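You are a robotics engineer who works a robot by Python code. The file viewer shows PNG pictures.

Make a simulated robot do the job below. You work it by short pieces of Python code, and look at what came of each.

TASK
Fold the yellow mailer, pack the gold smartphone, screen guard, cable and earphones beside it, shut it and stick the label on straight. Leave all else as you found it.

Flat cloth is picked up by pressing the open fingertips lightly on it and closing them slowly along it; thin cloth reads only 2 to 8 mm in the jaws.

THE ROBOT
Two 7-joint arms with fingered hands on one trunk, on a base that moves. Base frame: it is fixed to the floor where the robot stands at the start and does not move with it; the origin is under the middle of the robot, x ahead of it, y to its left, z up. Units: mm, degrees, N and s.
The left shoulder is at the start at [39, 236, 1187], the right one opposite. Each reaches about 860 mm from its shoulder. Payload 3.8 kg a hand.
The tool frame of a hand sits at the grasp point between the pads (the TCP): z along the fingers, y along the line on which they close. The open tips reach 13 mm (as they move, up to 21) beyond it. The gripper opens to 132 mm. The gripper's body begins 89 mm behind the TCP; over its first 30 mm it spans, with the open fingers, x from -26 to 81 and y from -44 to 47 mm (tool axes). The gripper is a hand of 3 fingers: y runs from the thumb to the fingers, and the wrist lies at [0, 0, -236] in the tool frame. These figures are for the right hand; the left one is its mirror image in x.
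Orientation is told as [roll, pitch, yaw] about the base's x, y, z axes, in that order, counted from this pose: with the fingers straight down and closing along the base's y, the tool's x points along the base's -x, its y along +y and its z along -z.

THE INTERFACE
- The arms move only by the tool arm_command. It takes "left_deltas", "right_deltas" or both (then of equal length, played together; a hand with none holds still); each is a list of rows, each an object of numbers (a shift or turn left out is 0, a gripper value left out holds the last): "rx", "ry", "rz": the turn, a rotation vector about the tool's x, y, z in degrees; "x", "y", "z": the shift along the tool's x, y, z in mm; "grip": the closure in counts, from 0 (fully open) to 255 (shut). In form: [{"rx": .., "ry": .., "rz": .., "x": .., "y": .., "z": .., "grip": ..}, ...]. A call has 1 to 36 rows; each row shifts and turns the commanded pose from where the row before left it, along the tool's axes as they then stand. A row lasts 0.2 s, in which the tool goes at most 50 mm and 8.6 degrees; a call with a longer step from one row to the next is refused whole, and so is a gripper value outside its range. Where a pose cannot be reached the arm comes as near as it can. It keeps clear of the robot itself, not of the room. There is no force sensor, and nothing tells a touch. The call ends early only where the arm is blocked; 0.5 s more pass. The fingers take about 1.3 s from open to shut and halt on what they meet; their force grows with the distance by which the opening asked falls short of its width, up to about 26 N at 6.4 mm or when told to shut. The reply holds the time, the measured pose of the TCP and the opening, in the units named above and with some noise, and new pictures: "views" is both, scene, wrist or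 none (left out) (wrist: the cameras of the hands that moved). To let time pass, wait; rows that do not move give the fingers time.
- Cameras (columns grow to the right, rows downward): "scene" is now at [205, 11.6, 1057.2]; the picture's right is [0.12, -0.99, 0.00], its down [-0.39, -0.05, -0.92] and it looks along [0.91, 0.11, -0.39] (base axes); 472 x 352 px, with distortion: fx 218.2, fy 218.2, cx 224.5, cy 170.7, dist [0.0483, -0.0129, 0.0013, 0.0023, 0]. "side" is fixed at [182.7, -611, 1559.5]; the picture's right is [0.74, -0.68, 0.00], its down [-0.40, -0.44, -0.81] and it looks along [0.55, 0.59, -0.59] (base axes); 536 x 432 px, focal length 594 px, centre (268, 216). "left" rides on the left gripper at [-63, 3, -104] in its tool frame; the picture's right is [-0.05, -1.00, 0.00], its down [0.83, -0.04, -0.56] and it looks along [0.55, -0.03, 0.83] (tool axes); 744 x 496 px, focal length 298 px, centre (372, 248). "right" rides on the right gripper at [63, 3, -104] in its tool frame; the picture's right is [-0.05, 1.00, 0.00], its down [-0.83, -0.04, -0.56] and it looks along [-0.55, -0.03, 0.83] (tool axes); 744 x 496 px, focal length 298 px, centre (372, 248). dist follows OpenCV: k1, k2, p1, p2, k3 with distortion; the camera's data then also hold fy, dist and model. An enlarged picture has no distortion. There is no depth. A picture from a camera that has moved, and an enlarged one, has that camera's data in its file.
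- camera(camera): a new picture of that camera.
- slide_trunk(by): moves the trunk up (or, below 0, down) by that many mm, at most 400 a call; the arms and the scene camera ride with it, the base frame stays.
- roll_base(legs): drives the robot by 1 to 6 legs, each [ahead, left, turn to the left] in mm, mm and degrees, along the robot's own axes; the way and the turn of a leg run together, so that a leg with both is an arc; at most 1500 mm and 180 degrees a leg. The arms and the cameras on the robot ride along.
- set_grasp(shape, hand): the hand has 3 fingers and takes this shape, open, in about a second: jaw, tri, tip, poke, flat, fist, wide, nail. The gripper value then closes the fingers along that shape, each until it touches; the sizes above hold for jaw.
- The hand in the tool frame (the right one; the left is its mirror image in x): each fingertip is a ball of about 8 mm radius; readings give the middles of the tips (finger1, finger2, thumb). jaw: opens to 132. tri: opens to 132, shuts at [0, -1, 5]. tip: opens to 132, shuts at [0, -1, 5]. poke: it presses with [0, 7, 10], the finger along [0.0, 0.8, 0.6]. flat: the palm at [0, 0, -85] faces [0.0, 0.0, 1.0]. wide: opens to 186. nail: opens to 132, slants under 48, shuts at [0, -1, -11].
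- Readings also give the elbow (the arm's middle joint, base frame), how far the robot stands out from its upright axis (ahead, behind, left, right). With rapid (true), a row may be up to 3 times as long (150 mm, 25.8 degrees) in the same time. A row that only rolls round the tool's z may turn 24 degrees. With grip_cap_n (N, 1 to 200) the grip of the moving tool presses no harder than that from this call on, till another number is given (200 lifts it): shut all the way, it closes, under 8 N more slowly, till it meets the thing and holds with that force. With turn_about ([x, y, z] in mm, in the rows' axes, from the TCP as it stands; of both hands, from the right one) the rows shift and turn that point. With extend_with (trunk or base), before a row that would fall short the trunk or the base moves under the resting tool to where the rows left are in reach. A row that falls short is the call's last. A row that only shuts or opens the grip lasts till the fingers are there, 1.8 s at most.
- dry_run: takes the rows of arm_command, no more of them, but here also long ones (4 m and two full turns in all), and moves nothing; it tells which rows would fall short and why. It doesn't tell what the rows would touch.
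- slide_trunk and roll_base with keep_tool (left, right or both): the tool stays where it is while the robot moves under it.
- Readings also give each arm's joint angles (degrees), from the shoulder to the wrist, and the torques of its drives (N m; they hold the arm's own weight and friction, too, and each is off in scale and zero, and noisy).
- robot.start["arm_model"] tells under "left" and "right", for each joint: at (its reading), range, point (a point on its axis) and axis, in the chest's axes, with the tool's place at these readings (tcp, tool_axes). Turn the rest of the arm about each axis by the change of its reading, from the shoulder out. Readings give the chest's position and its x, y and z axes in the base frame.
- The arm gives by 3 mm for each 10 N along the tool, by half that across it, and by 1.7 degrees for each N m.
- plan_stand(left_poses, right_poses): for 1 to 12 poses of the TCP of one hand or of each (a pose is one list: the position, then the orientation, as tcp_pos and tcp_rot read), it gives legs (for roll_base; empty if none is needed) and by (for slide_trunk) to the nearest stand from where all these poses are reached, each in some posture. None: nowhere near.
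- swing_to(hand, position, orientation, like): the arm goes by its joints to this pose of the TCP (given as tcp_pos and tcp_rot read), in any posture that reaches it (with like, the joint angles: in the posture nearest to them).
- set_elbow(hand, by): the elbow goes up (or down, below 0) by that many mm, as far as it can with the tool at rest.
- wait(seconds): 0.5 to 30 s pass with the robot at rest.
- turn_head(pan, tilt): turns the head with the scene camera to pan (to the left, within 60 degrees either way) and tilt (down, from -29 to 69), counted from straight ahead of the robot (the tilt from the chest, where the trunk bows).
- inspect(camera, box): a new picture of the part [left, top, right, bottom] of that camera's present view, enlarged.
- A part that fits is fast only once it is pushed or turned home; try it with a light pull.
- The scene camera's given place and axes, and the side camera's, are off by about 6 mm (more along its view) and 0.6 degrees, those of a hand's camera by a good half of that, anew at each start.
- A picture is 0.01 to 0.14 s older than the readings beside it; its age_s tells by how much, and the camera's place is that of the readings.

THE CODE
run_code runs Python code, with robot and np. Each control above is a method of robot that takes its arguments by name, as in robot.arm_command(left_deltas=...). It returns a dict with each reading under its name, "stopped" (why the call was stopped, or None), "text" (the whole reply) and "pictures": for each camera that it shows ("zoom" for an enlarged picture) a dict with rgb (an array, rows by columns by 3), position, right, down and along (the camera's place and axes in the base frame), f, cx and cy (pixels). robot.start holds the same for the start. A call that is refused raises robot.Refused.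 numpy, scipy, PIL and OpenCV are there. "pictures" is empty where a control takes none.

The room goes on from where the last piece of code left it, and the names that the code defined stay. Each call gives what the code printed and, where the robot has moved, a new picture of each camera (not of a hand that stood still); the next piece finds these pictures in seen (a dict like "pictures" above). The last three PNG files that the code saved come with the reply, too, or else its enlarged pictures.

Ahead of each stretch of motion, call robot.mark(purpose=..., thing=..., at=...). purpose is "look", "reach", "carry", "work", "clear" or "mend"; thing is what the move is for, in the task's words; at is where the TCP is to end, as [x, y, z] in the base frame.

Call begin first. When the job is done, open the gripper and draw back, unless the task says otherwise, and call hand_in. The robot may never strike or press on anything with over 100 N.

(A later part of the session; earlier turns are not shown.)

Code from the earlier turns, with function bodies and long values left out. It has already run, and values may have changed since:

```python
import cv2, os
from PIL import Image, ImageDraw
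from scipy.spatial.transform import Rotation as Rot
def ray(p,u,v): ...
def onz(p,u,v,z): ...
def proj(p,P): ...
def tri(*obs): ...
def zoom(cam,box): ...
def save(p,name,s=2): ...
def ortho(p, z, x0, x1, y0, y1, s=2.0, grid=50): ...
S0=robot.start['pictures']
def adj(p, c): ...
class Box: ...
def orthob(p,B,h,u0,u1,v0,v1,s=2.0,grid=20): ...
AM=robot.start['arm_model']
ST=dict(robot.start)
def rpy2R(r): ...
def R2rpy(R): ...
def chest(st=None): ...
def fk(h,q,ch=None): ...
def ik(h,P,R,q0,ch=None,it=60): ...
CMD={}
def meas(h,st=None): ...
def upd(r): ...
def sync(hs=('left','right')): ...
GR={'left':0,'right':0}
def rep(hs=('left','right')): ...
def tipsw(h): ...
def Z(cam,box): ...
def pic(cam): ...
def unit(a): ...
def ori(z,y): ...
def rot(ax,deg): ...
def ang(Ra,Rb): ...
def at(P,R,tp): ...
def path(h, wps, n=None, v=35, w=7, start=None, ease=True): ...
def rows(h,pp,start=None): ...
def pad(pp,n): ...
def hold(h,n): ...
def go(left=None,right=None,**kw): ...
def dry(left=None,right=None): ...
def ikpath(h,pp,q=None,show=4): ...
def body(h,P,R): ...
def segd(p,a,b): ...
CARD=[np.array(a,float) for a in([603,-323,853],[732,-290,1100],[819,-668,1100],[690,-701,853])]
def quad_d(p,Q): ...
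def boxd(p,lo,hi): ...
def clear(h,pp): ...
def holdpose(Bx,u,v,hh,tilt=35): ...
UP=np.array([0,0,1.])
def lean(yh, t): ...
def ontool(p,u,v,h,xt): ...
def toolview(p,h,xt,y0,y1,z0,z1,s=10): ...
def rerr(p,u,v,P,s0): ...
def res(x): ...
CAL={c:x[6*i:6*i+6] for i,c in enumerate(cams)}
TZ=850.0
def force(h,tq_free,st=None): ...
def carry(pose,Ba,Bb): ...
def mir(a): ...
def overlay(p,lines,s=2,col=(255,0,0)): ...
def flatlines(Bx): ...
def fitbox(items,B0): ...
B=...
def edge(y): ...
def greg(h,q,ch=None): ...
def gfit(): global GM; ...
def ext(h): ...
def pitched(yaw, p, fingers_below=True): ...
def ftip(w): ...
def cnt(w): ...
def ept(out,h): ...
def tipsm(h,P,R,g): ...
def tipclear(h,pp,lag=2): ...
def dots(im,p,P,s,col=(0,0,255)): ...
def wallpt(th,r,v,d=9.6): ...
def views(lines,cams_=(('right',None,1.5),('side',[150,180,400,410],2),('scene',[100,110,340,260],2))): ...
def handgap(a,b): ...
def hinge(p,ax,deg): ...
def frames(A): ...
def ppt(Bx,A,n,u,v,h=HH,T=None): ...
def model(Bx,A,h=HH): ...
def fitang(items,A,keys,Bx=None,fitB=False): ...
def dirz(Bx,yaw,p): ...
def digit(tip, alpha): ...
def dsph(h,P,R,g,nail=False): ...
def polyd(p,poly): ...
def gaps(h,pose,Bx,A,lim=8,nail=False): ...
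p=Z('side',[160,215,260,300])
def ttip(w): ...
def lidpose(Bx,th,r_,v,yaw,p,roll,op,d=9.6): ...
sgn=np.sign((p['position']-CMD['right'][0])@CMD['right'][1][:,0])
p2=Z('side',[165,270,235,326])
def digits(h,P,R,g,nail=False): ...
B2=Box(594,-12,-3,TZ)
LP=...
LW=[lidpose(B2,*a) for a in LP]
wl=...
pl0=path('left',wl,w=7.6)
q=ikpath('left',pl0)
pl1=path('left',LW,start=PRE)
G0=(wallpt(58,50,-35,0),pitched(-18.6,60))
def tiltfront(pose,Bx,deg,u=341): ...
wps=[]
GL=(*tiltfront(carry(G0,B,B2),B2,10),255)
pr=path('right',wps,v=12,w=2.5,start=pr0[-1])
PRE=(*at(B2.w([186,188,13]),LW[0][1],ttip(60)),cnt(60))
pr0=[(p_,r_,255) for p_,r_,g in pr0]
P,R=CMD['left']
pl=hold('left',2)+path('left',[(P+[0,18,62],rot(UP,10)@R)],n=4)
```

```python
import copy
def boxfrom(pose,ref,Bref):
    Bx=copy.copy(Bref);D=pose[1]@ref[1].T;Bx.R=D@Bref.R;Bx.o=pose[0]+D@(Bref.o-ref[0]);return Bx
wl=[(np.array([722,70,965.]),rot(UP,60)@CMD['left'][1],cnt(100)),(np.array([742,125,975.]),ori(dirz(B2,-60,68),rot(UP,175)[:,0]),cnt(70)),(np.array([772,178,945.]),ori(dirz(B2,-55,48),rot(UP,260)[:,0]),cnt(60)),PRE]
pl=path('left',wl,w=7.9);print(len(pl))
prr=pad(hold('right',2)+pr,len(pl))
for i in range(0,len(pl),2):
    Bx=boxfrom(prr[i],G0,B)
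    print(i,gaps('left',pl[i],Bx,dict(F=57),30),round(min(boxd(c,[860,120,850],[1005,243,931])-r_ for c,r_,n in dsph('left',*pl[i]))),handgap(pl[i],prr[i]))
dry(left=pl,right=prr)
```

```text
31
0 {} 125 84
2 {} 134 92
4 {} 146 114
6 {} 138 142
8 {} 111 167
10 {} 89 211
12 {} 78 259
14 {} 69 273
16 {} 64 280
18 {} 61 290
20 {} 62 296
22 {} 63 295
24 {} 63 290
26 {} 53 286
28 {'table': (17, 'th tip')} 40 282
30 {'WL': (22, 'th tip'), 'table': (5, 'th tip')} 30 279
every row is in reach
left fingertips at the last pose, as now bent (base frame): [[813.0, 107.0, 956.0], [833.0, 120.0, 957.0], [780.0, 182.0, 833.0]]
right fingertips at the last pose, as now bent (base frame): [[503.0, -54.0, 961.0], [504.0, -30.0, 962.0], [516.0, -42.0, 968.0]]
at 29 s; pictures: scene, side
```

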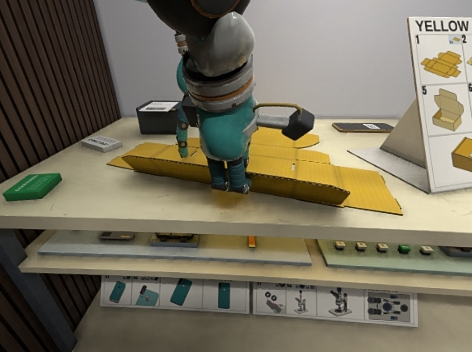

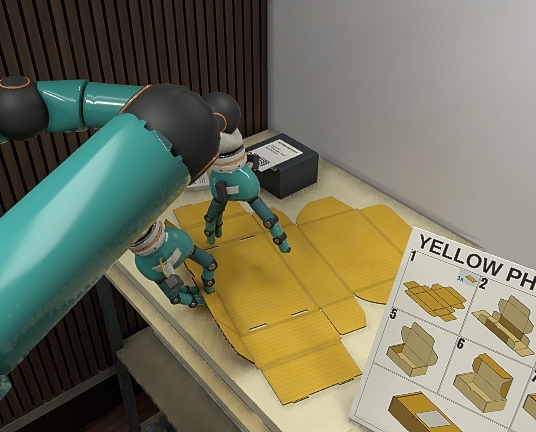

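```python
robot.mark(purpose='carry',thing='yellow mailer',at=list(GL[0]))
r=go(left=pl[:27],right=prr[:27],grip_cap_n=18);plrest=pl[27:]
Bx=boxfrom(CMD['right'],G0,B)
V=views(model(Bx,dict(F=58)),(('left',None,1.5),('side',[120,150,400,410],2),('scene',[60,100,400,280],2)))
```

```text
STOPPED: stopped in row 19 (left hand): the arm was blocked; the commanded pose is now the measured one
t: 34.0
left_tcp_pos: [756.5, 134.5, 967.4]
left_tcp_rot: [3.1, 31.0, 119.2]
left_width: 62.7
left_shape: jaw
left_fingertips: [[-11.8, 40.5, 5.7], [11.4, 39.0, 4.9], [-0.3, -41.0, 4.1]]
left_joint angles: [87.2, 47.0, -65.5, 58.2, -74.0, 66.7, 53.2]
left_joint torques: [17.65, 9.41, 7.68, 1.36, 0.25, -0.26, 0.2]
left_elbow: [430.6, 367.1, 1165.9]
right_tcp_pos: [507.2, -43.4, 967.3]
right_tcp_rot: [-20.1, -0.1, 86.8]
right_width: 0.0
right_shape: jaw
right_fingertips: [[12.7, 7.6, 6.3], [-12.5, 8.5, 5.0], [-0.5, -6.6, 3.9]]
right_joint angles: [133.8, 40.0, -115.5, 122.2, 86.5, -53.0, -69.8]
right_joint torques: [13.31, 4.2, 5.22, -2.31, -0.3, -0.19, 0.11]
right_elbow: [403.4, -268.2, 1375.2]
left joints allow a turn about the tool's z of: [220.0, -120.0]
right joints allow a turn about the tool's z of: [240.0, -100.0]
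trunk travel left (down, up): [-468.0, 13.0]
robot x, y, heading: [100.9, -0.5, -0.2]
stands out: [715.0, 280.0, 435.0, 345.0]
chest position: [93.6, -1.6, 1172.3]
chest axes: [[0.9828, -0.0013, -0.1847], [0.0015, 1.0, 0.0013], [0.1847, -0.0016, 0.9828]]
head pan, tilt: [0.1, 28.0]
stopped in row 19 (left hand): the arm was blocked; the commanded pose is now the measured one
at 34 s; pictures: scene, right, left, side, a.png, b.png, c.png
```

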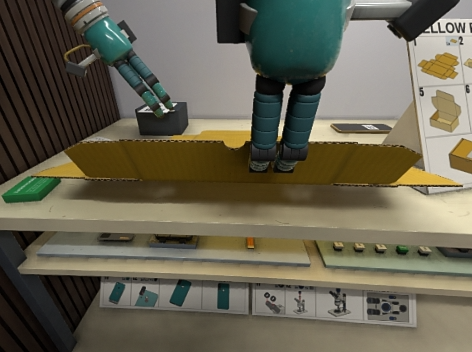

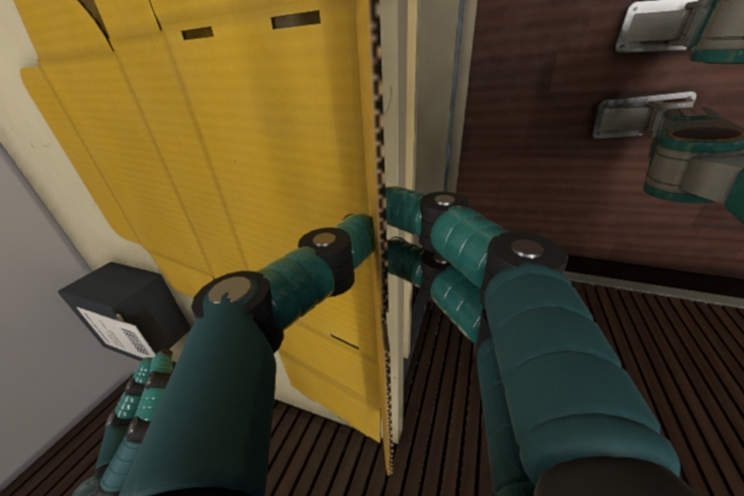

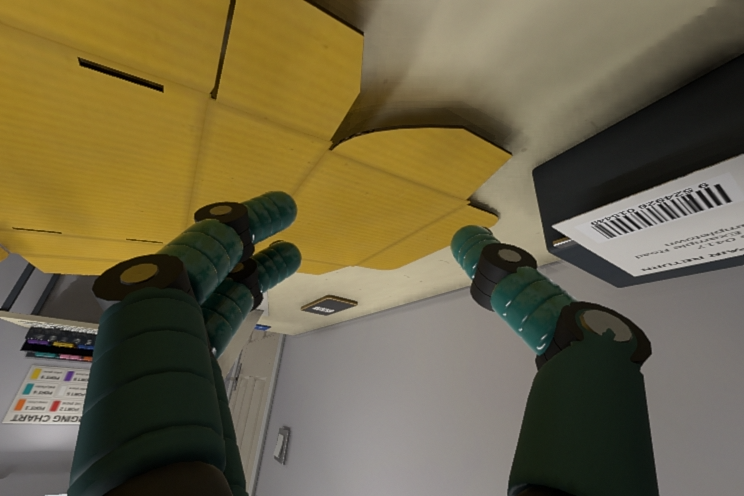

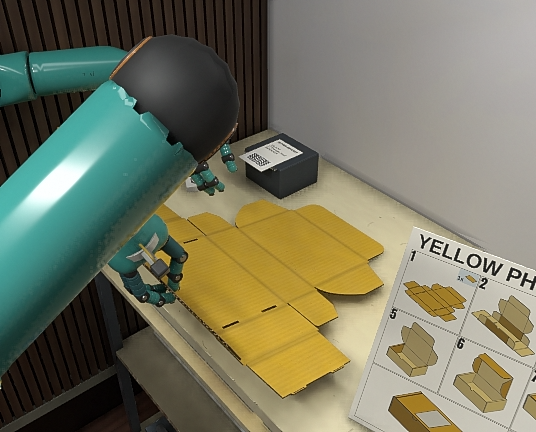

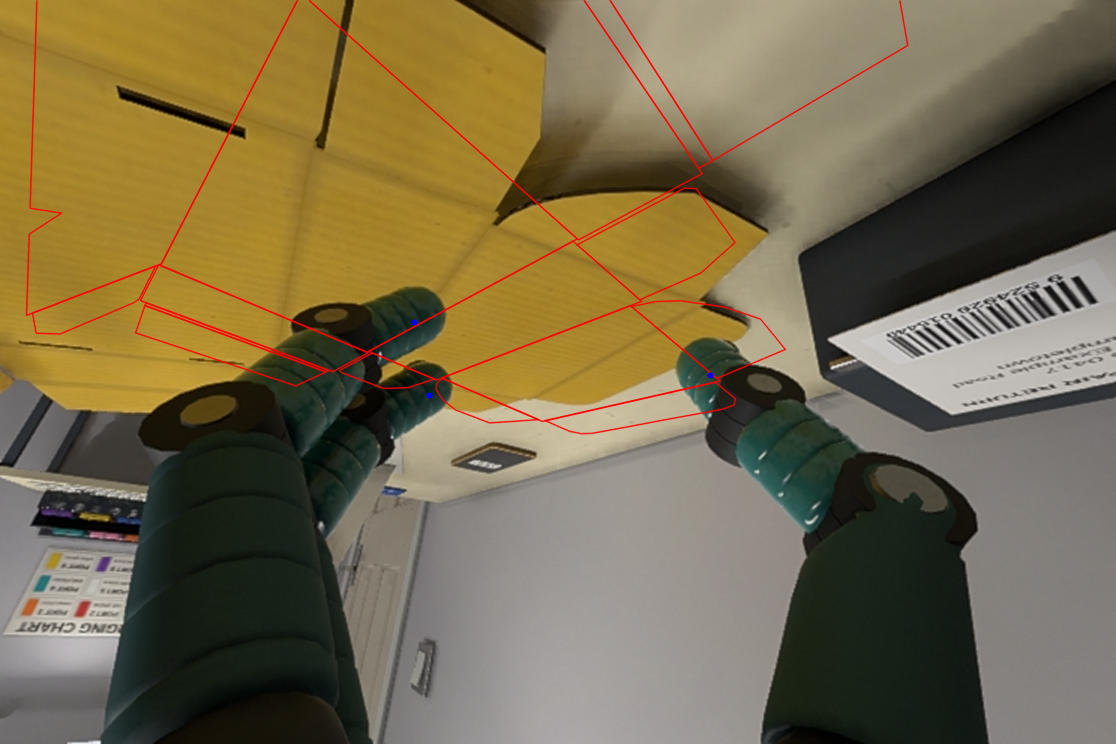

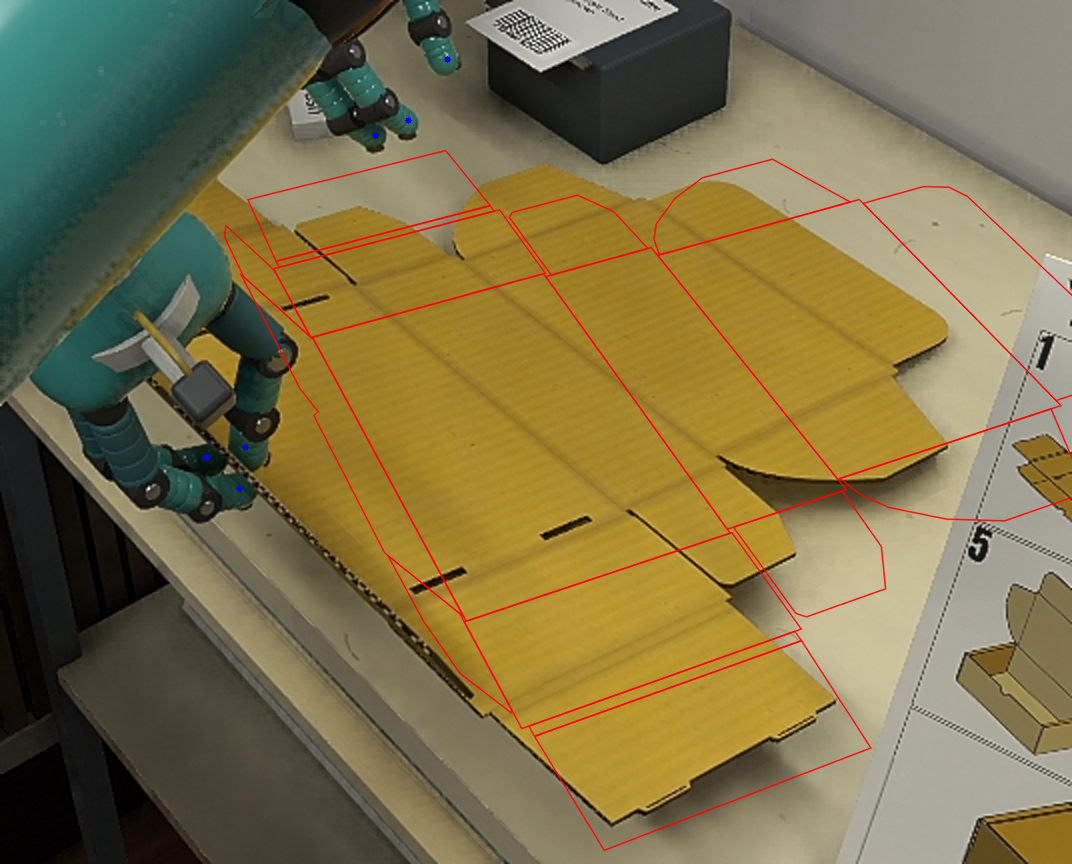

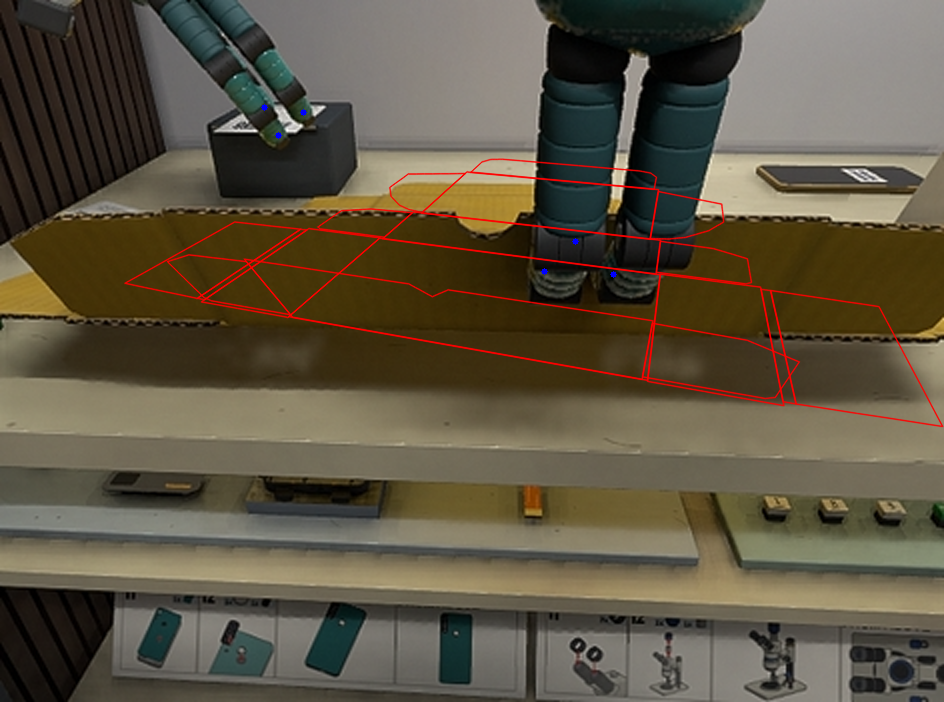

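```python
sync();GR['left']=cnt(60);GR['right']=255
print('row19 target',pl[18][0],R2rpy(pl[18][1]),[np.round(np.linalg.norm(CMD['left'][0]-a[0])) for a in pl[12:21]])
ikpath('left',pl[15:22],show=1)
SD0=adj(S0['side'],CAL['side']);SC0=adj(S0['scene'],CAL['scene'])
za=Z('side',[230,0,330,140]);save(za,'a.png',1.5)
zb=Z('scene',[60,0,180,130]);save(zb,'b.png',1.5)
zc=Z('side',[0,0,200,230]);save(zc,'c.png',1.5)
```

```text
row19 target [762.94571828 171.85176071 958.57494138] [ 14.52829164  33.56236933 141.18684579] [np.float64(14.0), np.float64(11.0), np.float64(15.0), np.float64(21.0), np.float64(28.0), np.float64(34.0), np.float64(39.0), np.float64(44.0), np.float64(47.0)]
0 [ 88.  48. -66.  57. -74.  68.  47.] 0.0 0.0 elbow [ 430.  372. 1171.]
1 [ 86.  49. -66.  57. -72.  66.  53.] 0.0 0.0 elbow [ 427.  379. 1167.]
2 [ 85.  50. -65.  58. -70.  64.  58.] 0.0 0.0 elbow [ 423.  386. 1163.]
3 [ 83.  51. -65.  59. -69.  62.  64.] 0.0 0.0 elbow [ 419.  393. 1158.]
4 [ 82.  52. -65.  60. -68.  59.  71.] 0.0 0.0 elbow [ 415.  400. 1154.]
5 [ 81.  53. -65.  61. -67.  56.  77.] 0.0 0.0 elbow [ 411.  405. 1150.]
6 [ 80.  54. -65.  62. -67.  53.  84.] 0.0 0.0 elbow [ 408.  409. 1147.]
at 34 s; pictures: a.png, b.png, c.png
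```

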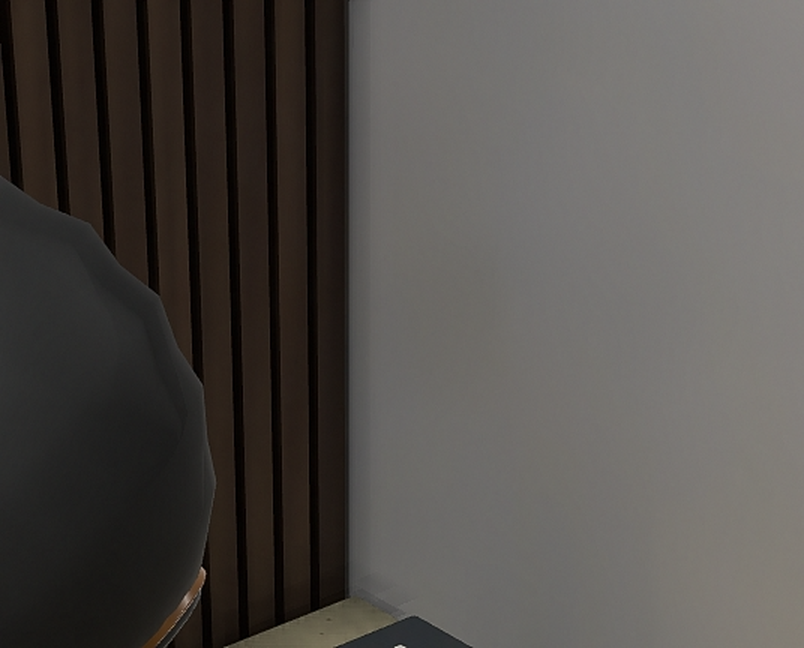

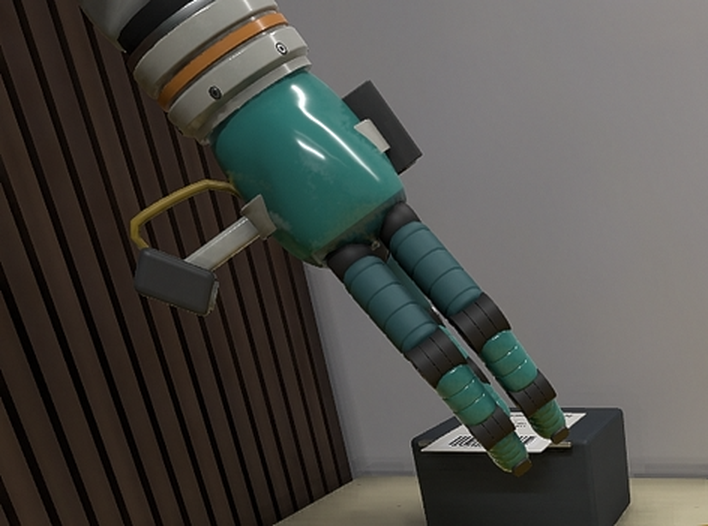

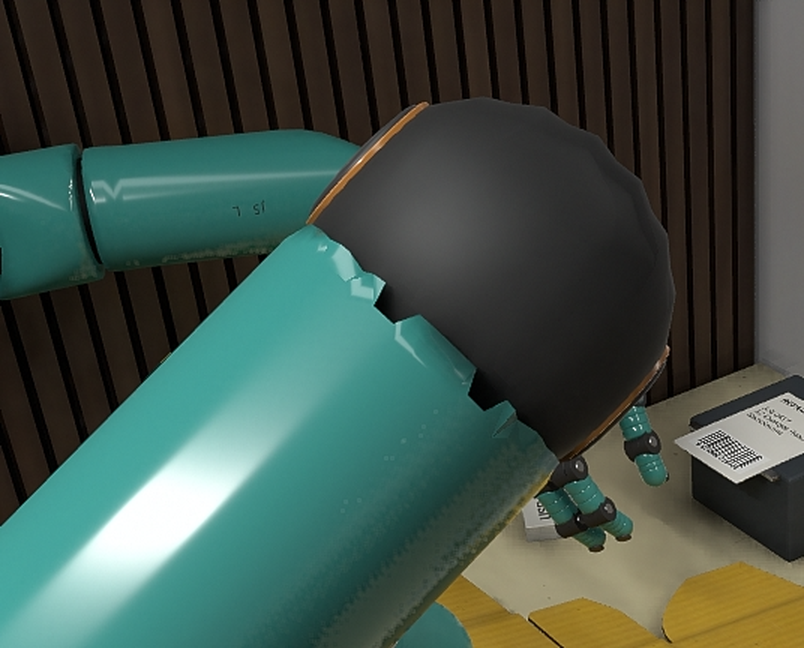

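```python
def xy2(a,b):
    (o1,d1),(o2,d2)=a,b;t=np.linalg.solve(np.stack([d1[:2],-d2[:2]],1),(o2-o1)[:2]);return o1[:2]+t[0]*d1[:2]
print('corner',xy2(ray(za,348/1.5,400/1.5),ray(zb,328/1.5,370/1.5)),xy2(ray(za,348/1.5,590/1.5),ray(zb,352/1.5,476/1.5)))
print('table corner',onz(za,350/1.5,598/1.5,TZ),onz(zb,354/1.5,478/1.5,TZ))
# slat period along the wall, from the side camera
row=za['rgb'][200].astype(float).mean(1)
L0=adj(S0['left'],CAL['left'])
for z in (0,60,100): print(z,onz(L0,276,150,z),onz(L0,293,378,z))
save(L0['rgb'][120:496,150:420],'a.png',2.5)
save(SC0['rgb'][150:352,0:200],'b.png',4)
```

```text
corner [1096.78902467  380.99102326] [1096.9874552   381.44674549]
table corner [1093.31269859  375.8531755   850.        ] [1094.19119584  378.74161761  850.        ]
0 [293.04813434 516.81775708   0.        ] [-1168.5039313    590.76997815     0.        ]
60 [310.79395864 498.59960442  60.        ] [-1073.60653252   568.64807795    60.        ]
100 [322.62450817 486.45416931 100.        ] [-1010.34160001   553.90014448   100.        ]
at 34 s; pictures: a.png, b.png
```

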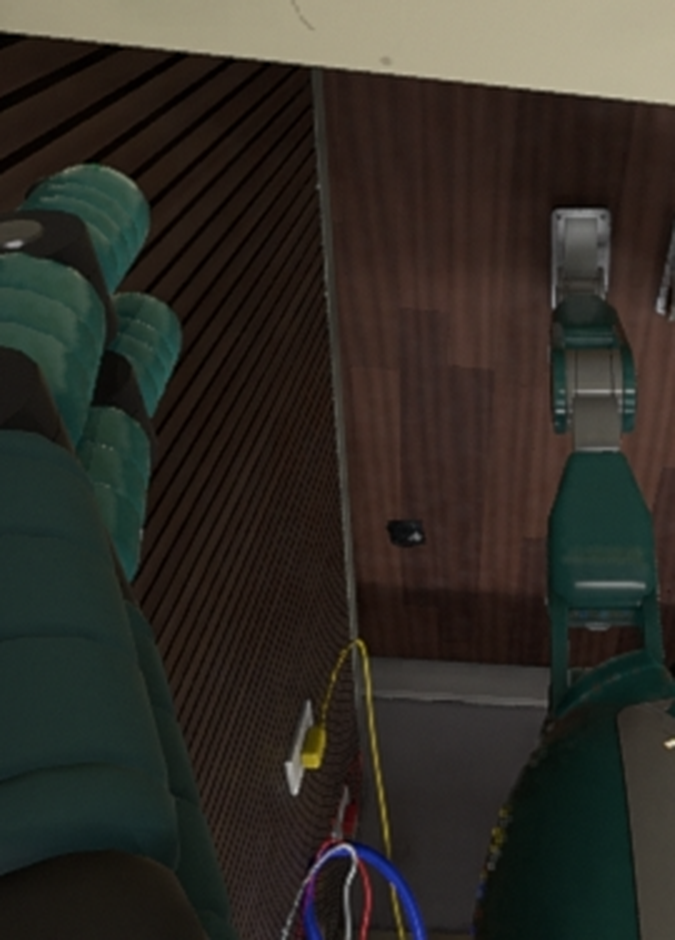

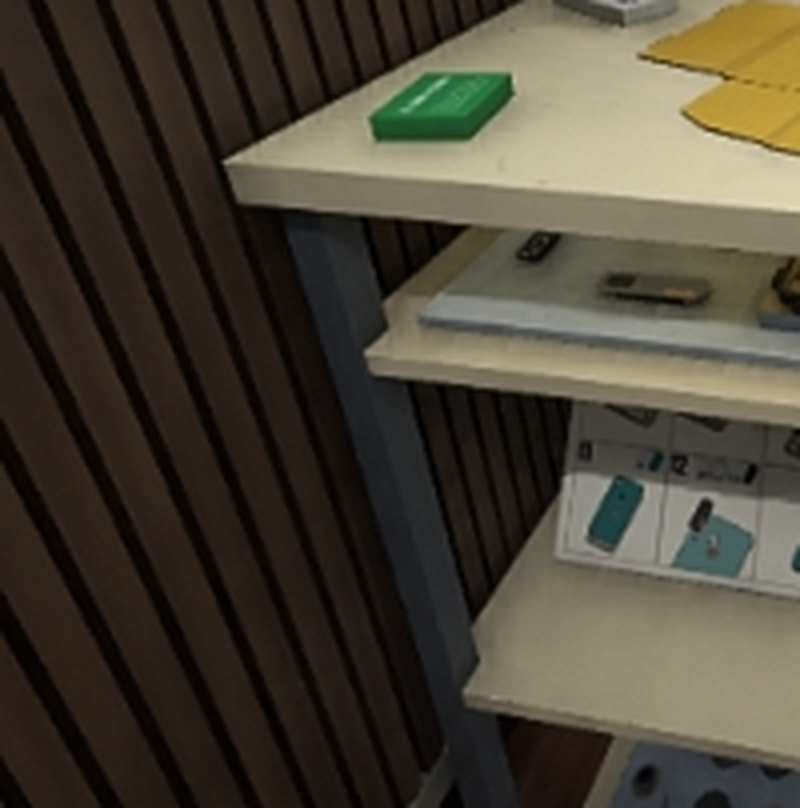

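```python
def slats(p,y0,k,xs,z):
    P=np.stack([xs,y0-k*(xs-500),np.full(len(xs),z)],1);uv=proj(p,P).astype(np.float32)-.5
    g=cv2.remap(p['rgb'].astype(np.float32).mean(2),uv[:,0][None],uv[:,1][None],cv2.INTER_LINEAR)[0]
    from scipy.signal import find_peaks
    from scipy.ndimage import gaussian_filter1d as gf
    g=np.log(gf(g,2)+3);i,_=find_peaks(-g,prominence=0.3);return xs[i]
for y0,k in [(413,.0535),(450,.0535),(505,.0535),(450,.11)]:
    print(y0,k)
    a=slats(SD0,y0,k,np.arange(680,1100,.5),1050);print(' side',np.round(a),np.round(np.diff(a).mean(),1))
    a=slats(zc,y0,k,np.arange(450,1100,.5),1230);print(' side2',np.round(a))
    a=slats(SC0,y0,k,np.arange(480,740,.5),980);print(' scene',np.round(a),np.round(np.diff(a).mean(),1))
    a=slats(L0,y0,k,np.arange(520,690,.5),900);print(' left',np.round(a),np.round(np.diff(a).mean(),1))
for z in (0,80): print(onz(SC0,104,350,z),onz(SC0,113,338,z))
```

```text
413 0.0535
 side [ 685.  732.  760.  780.  804.  829.  854.  878.  902.  927.  952.  976.
 1000. 1025. 1049. 1074. 1090.] 25.3
 side2 [534. 559. 584. 608. 632. 658. 682. 706. 731. 755.]
 scene [534. 559. 584. 608. 632. 657. 682. 706. 731.] 24.6
 left [536. 562. 586. 610.] 24.7
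450 0.0535
 side [ 718.  751.  776.  802.  826.  853.  878.  902.  928.  953.  978. 1004.
 1030. 1054. 1080.] 25.8
 side2 [547. 572. 598. 623. 649. 674. 700.]
 scene [564. 590. 618. 644. 672. 698. 724.] 26.7
code45:13: RuntimeWarning: Mean of empty slice.
  a=slats(L0,y0,k,np.arange(520,690,.5),900);print(' left',np.round(a),np.round(np.diff(a).mean(),1))
numpy/_core/_methods.py:144: RuntimeWarning: invalid value encountered in scalar divide
  ret = ret.dtype.type(ret / rcount)
 left [552.] nan
505 0.0535
 side [ 709.  726.  737.  750.  780.  806.  834.  860.  886.  913.  939.  966.
  993. 1020. 1046. 1072.] 24.2
 side2 [566. 592. 619. 646.]
 scene [608. 638. 668. 698. 728.] 29.9
 left [] nan
450 0.11
 side [ 734.  792.  816.  840.  864.  888.  912.  936.  960.  983. 1006. 1031.
 1054. 1078. 1093.] 25.6
 side2 [546. 571. 596. 620. 645. 670. 694. 718.]
 scene [562. 586. 612. 637. 662. 686. 711. 735.] 24.8
 left [552.] nan
[706.53462495 592.14455519   0.        ] [752.89714888 581.42074939   0.        ]
[668.41268656 548.53771003  80.        ] [711.28856029 538.62037801  80.        ]
at 34 s; pictures: none, as the robot has not moved
```

```python
def wally(x): return 413-0.0535*(x-500)
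def clear(h,pp):
    o={'card':1e9,'printer':1e9,'table':1e9,'wall':1e9}
    for P,R,*g in pp:
        for c,r,n in dsph(h,P,R,g[0] if g else GR[h]):
            o['card']=min(o['card'],quad_d(c,CARD)-r)
            o['printer']=min(o['printer'],boxd(c,[860,120,850],[1005,243,931])-r)
            o['table']=min(o['table'],boxd(c,[edge(c[1]),-900,815],[1100,400,TZ])-r)
            o['wall']=min(o['wall'],wally(c[0])-c[1]-r,1066+0.0535*c[1]-c[0]-r)
    print(h,'clear',{k:round(v) for k,v in o.items()})
def swivel(h,q,dz,ch=None):
    q=np.array(q,float);P,R,pts,ax=fk(h,q,ch);zt=pts[3][2]+dz
    for k in range(200):
        p,r,pts,ax=fk(h,q,ch);e=zt-pts[3][2]
        if abs(e)<2: break
        J=np.vstack([np.cross(ax,p-pts).T/200,ax.T]);n=np.linalg.svd(J)[2][-1]
        s=sum(n[j]*np.cross(ax[j],pts[3]-pts[j])[2] for j in range(3))
        if abs(s)<8: break
        q=ik(h,P,R,q+np.degrees(n*np.clip(e/s,-.03,.03)),ch,it=2)[0]
    return q
def ikpath(h,pp,q=None,show=4,ch=None):
    q=np.array(q if q is not None else ST[h+'_joint angles']);wm=1e9;cm=1e9;em=0
    for i,(p,r,*_) in enumerate(pp):
        q,e,ea,el=ik(h,p,r,q,ch,it=8)
        pts=fk(h,q,ch)[2];wm=min(wm,wally(el[0])-el[1]-60);em=max(em,e)
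        cm=min(cm,min(quad_d(pts[3]+(pts[5]-pts[3])*t,CARD)-55 for t in np.linspace(0,1,6)))
        if show and (i%show==0 or i==len(pp)-1): print(i,np.round(q),round(e,1),round(ea,1),'elbow',np.round(el))
    print(h,'elbow-wall',round(wm),'forearm-card',round(cm),'max err',round(em,1))
    return q
LP=[(9,142,134,-52,33,0,60),(30,140,132,-60,30,22,58),(60,140,132,-70,30,52,55),(90,140,134,-82,33,85,50),(110,140,136,-88,40,110,45),(128,140,138,-90,50,135,42),(145,140,140,-88,63,157,42),(160,138,140,-85,75,172,42)]
LW=[lidpose(B2,*a) for a in LP]
for a,w in zip(LP,LW): print(a[0],gaps('left',w,B2,dict(F=57,K=a[0])))
PRE=(*at(B2.w([186,186,13]),LW[0][1],ttip(60)),cnt(60))
pl0=path('left',[(np.array([772,178,945.]),ori(dirz(B2,-53,48),rot(UP,260)[:,0]),cnt(60)),PRE],w=7.9);pl1=path('left',LW,start=PRE)
clear('left',pl0+pl1)
c,C=chest()
for dy,dz in [(-90,0),(-90,70)]:
    ch=(c+[10,dy,0],C);q=ik('left',*CMD['left'],ST['left_joint angles'],ch)[0];q=swivel('left',q,dz,ch)
    print(dy,dz);ikpath('left',pl0+pl1,q,6,ch)
```

```text
9 {'WL': (-9, 'th mid'), 'table': (6, 'th tip')}
30 {'WL': (-10, 'th mid')}
60 {'WL': (-5, 'th mid')}
90 {'WL': (0, 'th tip')}
110 {'WL': (0, 'th tip')}
128 {'WL': (0, 'th tip')}
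145 {'WL': (0, 'th tip')}
160 {'WL': (0, 'th tip')}
left clear {'card': 360, 'printer': 18, 'table': 5, 'wall': 29}
-90 0
0 [ 84.  57. -65.  58. -67.  68.  47.] 0.0 0.0 elbow [ 415.  326. 1170.]
6 [ 76.  61. -64.  60. -59.  55.  76.] 0.0 0.0 elbow [ 391.  356. 1149.]
12 [ 70.  55. -62.  51. -44.  49.  99.] 0.0 0.0 elbow [ 396.  339. 1107.]
18 [ 73.  46. -63.  45. -42.  45. 101.] 0.0 0.0 elbow [ 422.  294. 1097.]
24 [ 71.  56. -57.  60. -44.  53.  74.] 0.0 0.0 elbow [ 396.  342. 1115.]
30 [ 65.  64. -49.  74. -45.  62.  40.] 0.0 0.0 elbow [ 360.  382. 1122.]
36 [ 60.  70. -45.  83. -49.  71.   5.] 0.0 0.0 elbow [ 331.  408. 1130.]
42 [ 59.  76. -47.  95. -59.  72. -24.] 0.0 0.0 elbow [ 310.  424. 1147.]
48 [ 64.  78. -55. 107. -77.  72. -34.] 0.0 0.0 elbow [ 311.  425. 1165.]
50 [ 66.  77. -59. 110. -84.  72. -34.] 0.0 0.0 elbow [ 318.  420. 1166.]
left elbow-wall -65 forearm-card 493 max err 0.0
-90 70
0 [ 100.   58. -102.   58.  -37.   56.   36.] 0.0 0.0 elbow [ 420.  312. 1234.]
6 [ 90.  63. -93.  60. -34.  46.  65.] 0.0 0.0 elbow [ 399.  349. 1198.]
12 [ 79.  57. -85.  51. -21.  44.  89.] 0.0 0.0 elbow [ 405.  337. 1142.]
18 [ 80.  48. -82.  45. -21.  42.  92.] 0.0 0.0 elbow [ 429.  293. 1122.]
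24 [ 78.  59. -73.  60. -28.  48.  66.] 0.0 0.0 elbow [ 401.  343. 1146.]
30 [ 73.  68. -65.  74. -33.  58.  34.] 0.0 0.0 elbow [ 364.  385. 1155.]
36 [ 68.  74. -59.  84. -40.  67.  -0.] 0.0 0.0 elbow [ 333.  410. 1162.]
42 [ 67.  79. -59.  95. -53.  67. -28.] 0.0 0.0 elbow [ 313.  424. 1174.]
48 [ 71.  80. -65. 107. -74.  67. -35.] 0.0 0.0 elbow [ 314.  423. 1187.]
50 [ 72.  79. -67. 110. -81.  68. -35.] 0.0 0.0 elbow [ 321.  419. 1187.]
left elbow-wall -64 forearm-card 493 max err 0.0
at 34 s; pictures: none, as the robot has not moved
```

```python
LOG=[('right',[103.9,66.5,-79.8,128.9,101.7,-81.7,-6.2],[98.8,27.5,-92.9,82.3,56.1,-72.4,15.1]),
('right',[97.9,25.9,-94.9,80.3,55.3,-71.0,15.8],[98.0,34.2,-97.9,110.0,45.7,-74.1,23.8]),
('right',[98.0,34.2,-97.9,110.0,45.7,-74.1,23.8],[115.7,20.3,-131.7,132.7,29.0,-90.3,-18.5]),
('right',[115.7,20.3,-131.7,132.7,29.0,-90.3,-18.5],[120.8,24.8,-131.8,131.5,30.2,-83.0,-22.2]),
('right',[120.8,24.8,-131.8,131.5,30.2,-83.0,-22.2],[124.7,30.4,-117.9,108.8,71.1,-61.6,-51.8]),
('right',[124.7,30.4,-117.9,108.8,71.1,-61.6,-51.8],[113.0,35.1,-106.7,78.8,107.3,-64.1,-100.5]),
('right',[113.0,35.1,-106.7,78.8,107.3,-64.1,-100.5],[116.4,34.4,-109.6,88.5,101.6,-60.0,-88.6]),
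('right',[116.4,34.4,-109.6,88.5,101.6,-60.0,-88.6],[123.8,25.3,-118.1,102.3,78.6,-58.1,-54.7]),
('right',[124.1,24.3,-118.6,103.7,76.0,-59.0,-51.3],[133.8,40.0,-115.5,122.2,86.5,-53.0,-69.8]),
('left',[102.0,49.4,-73.3,72.4,-81.8,95.3,-44.7],[89.8,34.0,-66.0,35.5,-78.2,70.8,-49.3]),
('left',[89.6,34.0,-66.1,35.5,-78.2,70.7,-49.4],[92.2,18.2,-75.1,39.2,-85.5,73.1,-44.3]),
('left',[92.2,17.2,-75.3,37.5,-85.6,73.1,-45.2],[95.1,26.4,-74.8,51.5,-85.5,75.3,-28.5]),
('left',[95.0,26.4,-74.8,51.4,-85.5,75.3,-28.5],[87.2,47.0,-65.5,58.2,-74.0,66.7,53.2])]
def ik(h,P,R,q0,ch=None,it=60,W=None):
    q=np.array(q0,float);lo,hi=np.array(AM[h]['range']).T
    W=np.ones(7) if W is None else W
    for k in range(it):
        p,r,pts,ax=fk(h,q,ch)
        e=np.r_[(P-p)/200,Rot.from_matrix(R@r.T).as_rotvec()]
        if np.abs(e).max()<2e-4: break
        J=np.vstack([np.cross(ax,p-pts).T/200,ax.T]);w=W.copy()
        for rep_ in range(2):
            dq=w*(J.T@np.linalg.solve((J*w)@J.T+1e-3*np.eye(6),e))
            lim=((q<lo+4)&(dq<0))|((q>hi-4)&(dq>0))
            if not lim.any(): break
            w[lim]=1e-3
        dq*=min(1,0.2/np.abs(dq).max())
        q=np.clip(q+np.degrees(dq),lo+3,hi-3)
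    p,r,pts,ax=fk(h,q,ch)
    return q,np.linalg.norm(P-p),np.degrees(Rot.from_matrix(R@r.T).magnitude()),pts[3]
for h,qa,qb in LOG:
    a=fk(h,qa);b=fk(h,qb);q=np.array(qa)
    for p_,r_,g in path(h,[(b[0],b[1])],start=(a[0],a[1],0),v=10,w=3): q,e,ea,el=ik(h,p_,r_,q,it=6)
    print(h,np.round(el),np.round(b[2][3]),np.round(q-qb))
```

```text
right [ 460. -251. 1181.] [ 460. -251. 1181.] [ 0. -0. -0. -0.  0.  0.  0.]
right [ 456. -289. 1186.] [ 456. -290. 1185.] [ 0. -0. -0.  0.  0.  0.  0.]
right [ 451. -193. 1252.] [ 452. -196. 1251.] [ 0. -0. -0. -0.  0.  0.  1.]
right [ 446. -215. 1285.] [ 445. -212. 1286.] [-0.  0.  0.  0. -0. -0. -1.]
right [ 430. -223. 1328.] [ 434. -231. 1319.] [ 2. -1. -2. -0.  1.  2.  1.]
right [ 449. -271. 1268.] [ 449. -272. 1266.] [ 0. -0. -1. -0.  0.  0. -0.]
right [ 446. -264. 1282.] [ 446. -263. 1283.] [-0.  0.  0.  0. -0. -0.  0.]
right [ 438. -206. 1306.] [ 437. -205. 1307.] [-0.  0.  0.  0. -0. -0. -0.]
right [ 405. -275. 1370.] [ 402. -271. 1376.] [-1.  1.  1.  0. -1. -2. -0.]
left [ 454.  296. 1156.] [ 454.  296. 1156.] [ 0.  0. -0.  0.  0. -0. -0.]
left [ 456.  207. 1138.] [ 456.  207. 1138.] [-0.  0.  0.  0. -0. -0.  0.]
left [ 461.  246. 1168.] [ 461.  246. 1168.] [-0. -0.  0. -0. -0.  0.  0.]
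left [ 433.  367. 1171.] [ 433.  366. 1167.] [ 1.  0. -2.  0.  1. -1. -0.]
at 34 s; pictures: none, as the robot has not moved
```

```python
def simq(h,pp,q,ch=None):
    Q=[];E=[];em=0
    for p,r,*_ in pp:
        q,e,ea,el=ik(h,p,r,q,ch,it=8);Q.append(q);E.append(el);em=max(em,e+3*ea)
    return np.array(Q),np.array(E),em
def margin(h,Q):
    lo,hi=np.array(AM[h]['range']).T;m=np.minimum(Q-lo,hi-Q).min(0);return int(m.min()),int(m.argmin()+1)
def shifted(h,d,dz,q=None):
    c,C=chest();q=np.array(q if q is not None else ST[h+'_joint angles'])
    for t in np.linspace(0,1,8)[1:]: q=ik(h,*CMD[h],q,(c+np.array([d[0],d[1],0])*t,C),it=8)[0]
    ch=(c+[d[0],d[1],0],C)
    return (swivel(h,q,dz,ch) if dz else q),ch
for d in [(20,-120),(30,-160),(50,-200)]:
    for dz in (-150,-100,0,100):
        q,ch=shifted('left',d,dz);Q,E,em=simq('left',pl0+pl1,q,ch)
        print(d,dz,'start elbow',np.round(E[0]),'wall',round(min(wally(e[0])-e[1]-50 for e in E)),'err',round(em,1),'margin',margin('left',Q),'end',np.round(E[-1]),np.round(Q[-1]))
    q,ch=shifted('right',d,0);print('   right',np.round(q),np.round(fk('right',q,ch)[2][3]))
```

```text
(20, -120) -150 start elbow [ 439.  198. 1046.] wall 29 err 0.0 margin (3, 6) end [302. 344. 996.] [  36.   50.   -6.  109. -107.  111.  -41.]
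(20, -120) -100 start elbow [ 424.  258. 1066.] wall 28 err 0.0 margin (3, 6) end [302. 345. 998.] [  36.   50.   -6.  109. -106.  110.  -41.]
(20, -120) 0 start elbow [ 413.  313. 1165.] wall -33 err 0.0 margin (33, 4) end [ 301.  403. 1132.] [ 51.  76. -40. 110. -87.  80. -38.]
(20, -120) 100 start elbow [ 425.  281. 1263.] wall -19 err 0.0 margin (25, 3) end [ 322.  383. 1260.] [  99.   85. -104.  111.  -70.   54.  -44.]
   right [ 135.   21. -107.  107.   95.  -58.  -67.] [ 425. -284. 1361.]
(30, -160) -150 start elbow [ 443.  178. 1047.] wall 49 err 0.1 margin (3, 6) end [ 288.  326. 1006.] [  32.   54.   -2.  109. -104.  109.  -46.]
(30, -160) -100 start elbow [ 425.  236. 1068.] wall 48 err 0.0 margin (3, 6) end [ 288.  326. 1007.] [  32.   54.   -2.  109. -104.  109.  -46.]
(30, -160) 0 start elbow [ 409.  290. 1166.] wall -4 err 0.0 margin (33, 6) end [ 284.  377. 1144.] [ 45.  82. -36. 109. -84.  79. -44.]
(30, -160) 100 start elbow [ 424.  257. 1263.] wall 12 err 0.0 margin (23, 3) end [ 306.  357. 1263.] [  99.   90. -107.  110.  -68.   55.  -51.]
   right [ 135.   15. -105.  101.   98.  -60.  -68.] [ 429. -290. 1352.]
(50, -200) -150 start elbow [ 448.  171. 1044.] wall 68 err 0.0 margin (3, 6) end [ 276.  307. 1017.] [  25.   59.    3.  109. -101.  108.  -51.]
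(50, -200) -100 start elbow [ 424.  227. 1071.] wall 68 err 0.0 margin (3, 6) end [ 276.  306. 1016.] [  25.   59.    3.  109. -101.  108.  -51.]
(50, -200) 0 start elbow [ 408.  272. 1169.] wall 25 err 0.0 margin (31, 6) end [ 271.  350. 1166.] [ 37.  88. -32. 109. -80.  76. -51.]
(50, -200) 100 start elbow [ 425.  240. 1265.] wall 42 err 0.0 margin (23, 3) end [ 293.  331. 1263.] [  96.   96. -105.  111.  -67.   56.  -57.]
   right [ 136.    8. -102.   95.  101.  -62.  -67.] [ 437. -295. 1343.]
at 34 s; pictures: none, as the robot has not moved
```

```python
for d,dz in [((35,-200),0),((35,-200),80)]:
    q,ch=shifted('left',d,dz);Q,E,em=simq('left',pl0+pl1,q,ch)
    print(d,dz,'wall',[round(wally(e[0])-e[1]-50) for e in E[::5]],'err',round(em,1),'margin',margin('left',Q))
robot.mark(purpose='mend',thing='yellow mailer lid, elbow clear of the wall',at=list(CMD['left'][0]))
r=upd(robot.roll_base(legs=[[35,-200,0]],keep_tool='both'))
rep()
print(ST['robot x, y, heading'],ST['chest position'])
```

```text
(35, -200) 0 wall [111, 97, 114, 132, 131, 96, 71, 53, 41, 31, 30] err 0.0 margin (29, 6)
(35, -200) 80 wall [131, 114, 125, 142, 141, 105, 78, 61, 50, 43, 43] err 0.0 margin (33, 3)
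left tcp [756.3 139.1 966.8] rpy [3.2, 31.0, 119.2] err [-0.2  4.6 -0.6] rot err [-0.   0.1 -0.1] w 62.7
   tips [[-11.8, 40.5, 5.7], [11.4, 39.0, 4.9], [-0.3, -41.0, 4.1]] q [78.1, 64.4, -59.4, 55.1, -65.7, 75.3, 32.0] elbow [408.3, 258.4, 1169.5] tq [15.42, 8.88, 6.95, 0.84, 0.34, -0.14, 0.22]
right tcp [508.4 -41.4 967.3] rpy [-20.1, -0.1, 86.9] err [1.2 2.  0. ] rot err [0.  0.  0.1] w 0.0
   tips [[12.5, 7.1, 5.5], [-12.5, 8.5, 5.0], [-0.5, -6.6, 3.9]] q [134.7, 8.9, -102.4, 92.5, 100.4, -61.9, -69.5] elbow [427.7, -296.3, 1341.0] tq [12.13, 7.87, 5.13, -3.32, -0.35, -0.15, 0.14]
[132.1, -201.8, 0.1] [129.3, -198.6, 1172.3]
at 39 s; pictures: scene, left, side
```

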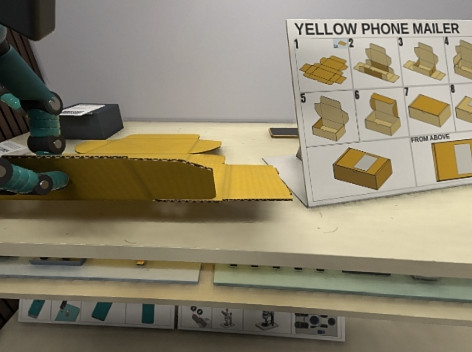

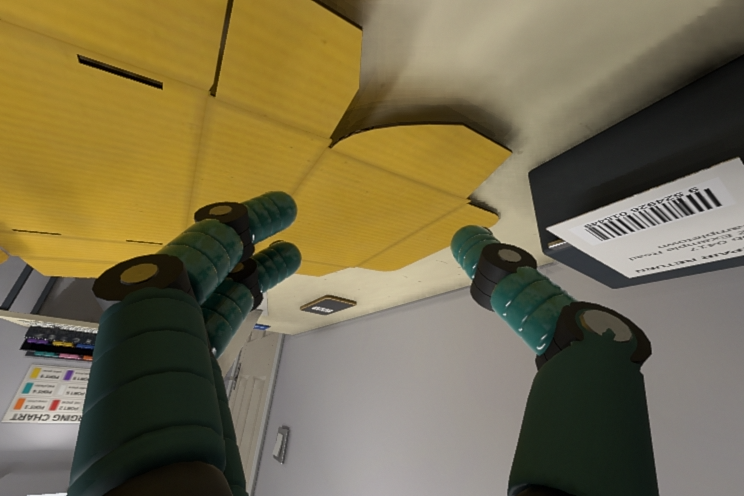

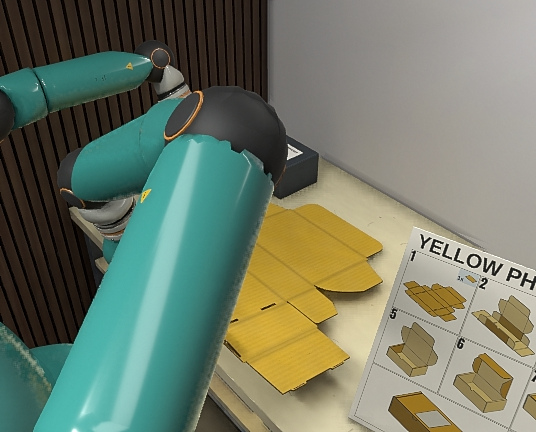

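```python
sync()
zcard=Z('scene',[283,10,472,210]);save(zcard,'a.png',2.2)
zcard2=Z('scene',[320,125,472,205]);save(zcard2,'b.png',2.2)
robot.mark(purpose='look',thing='yellow mailer',at=list(CMD['left'][0]))
r=upd(robot.turn_head(pan=32,tilt=22))
Bx=boxfrom(CMD['right'],G0,B)
p=pic('left');Image.fromarray(overlay(p,model(Bx,dict(F=58)),1.5)).save('c.png')
```

```text
at 40 s; pictures: scene, side, a.png, b.png, c.png
```

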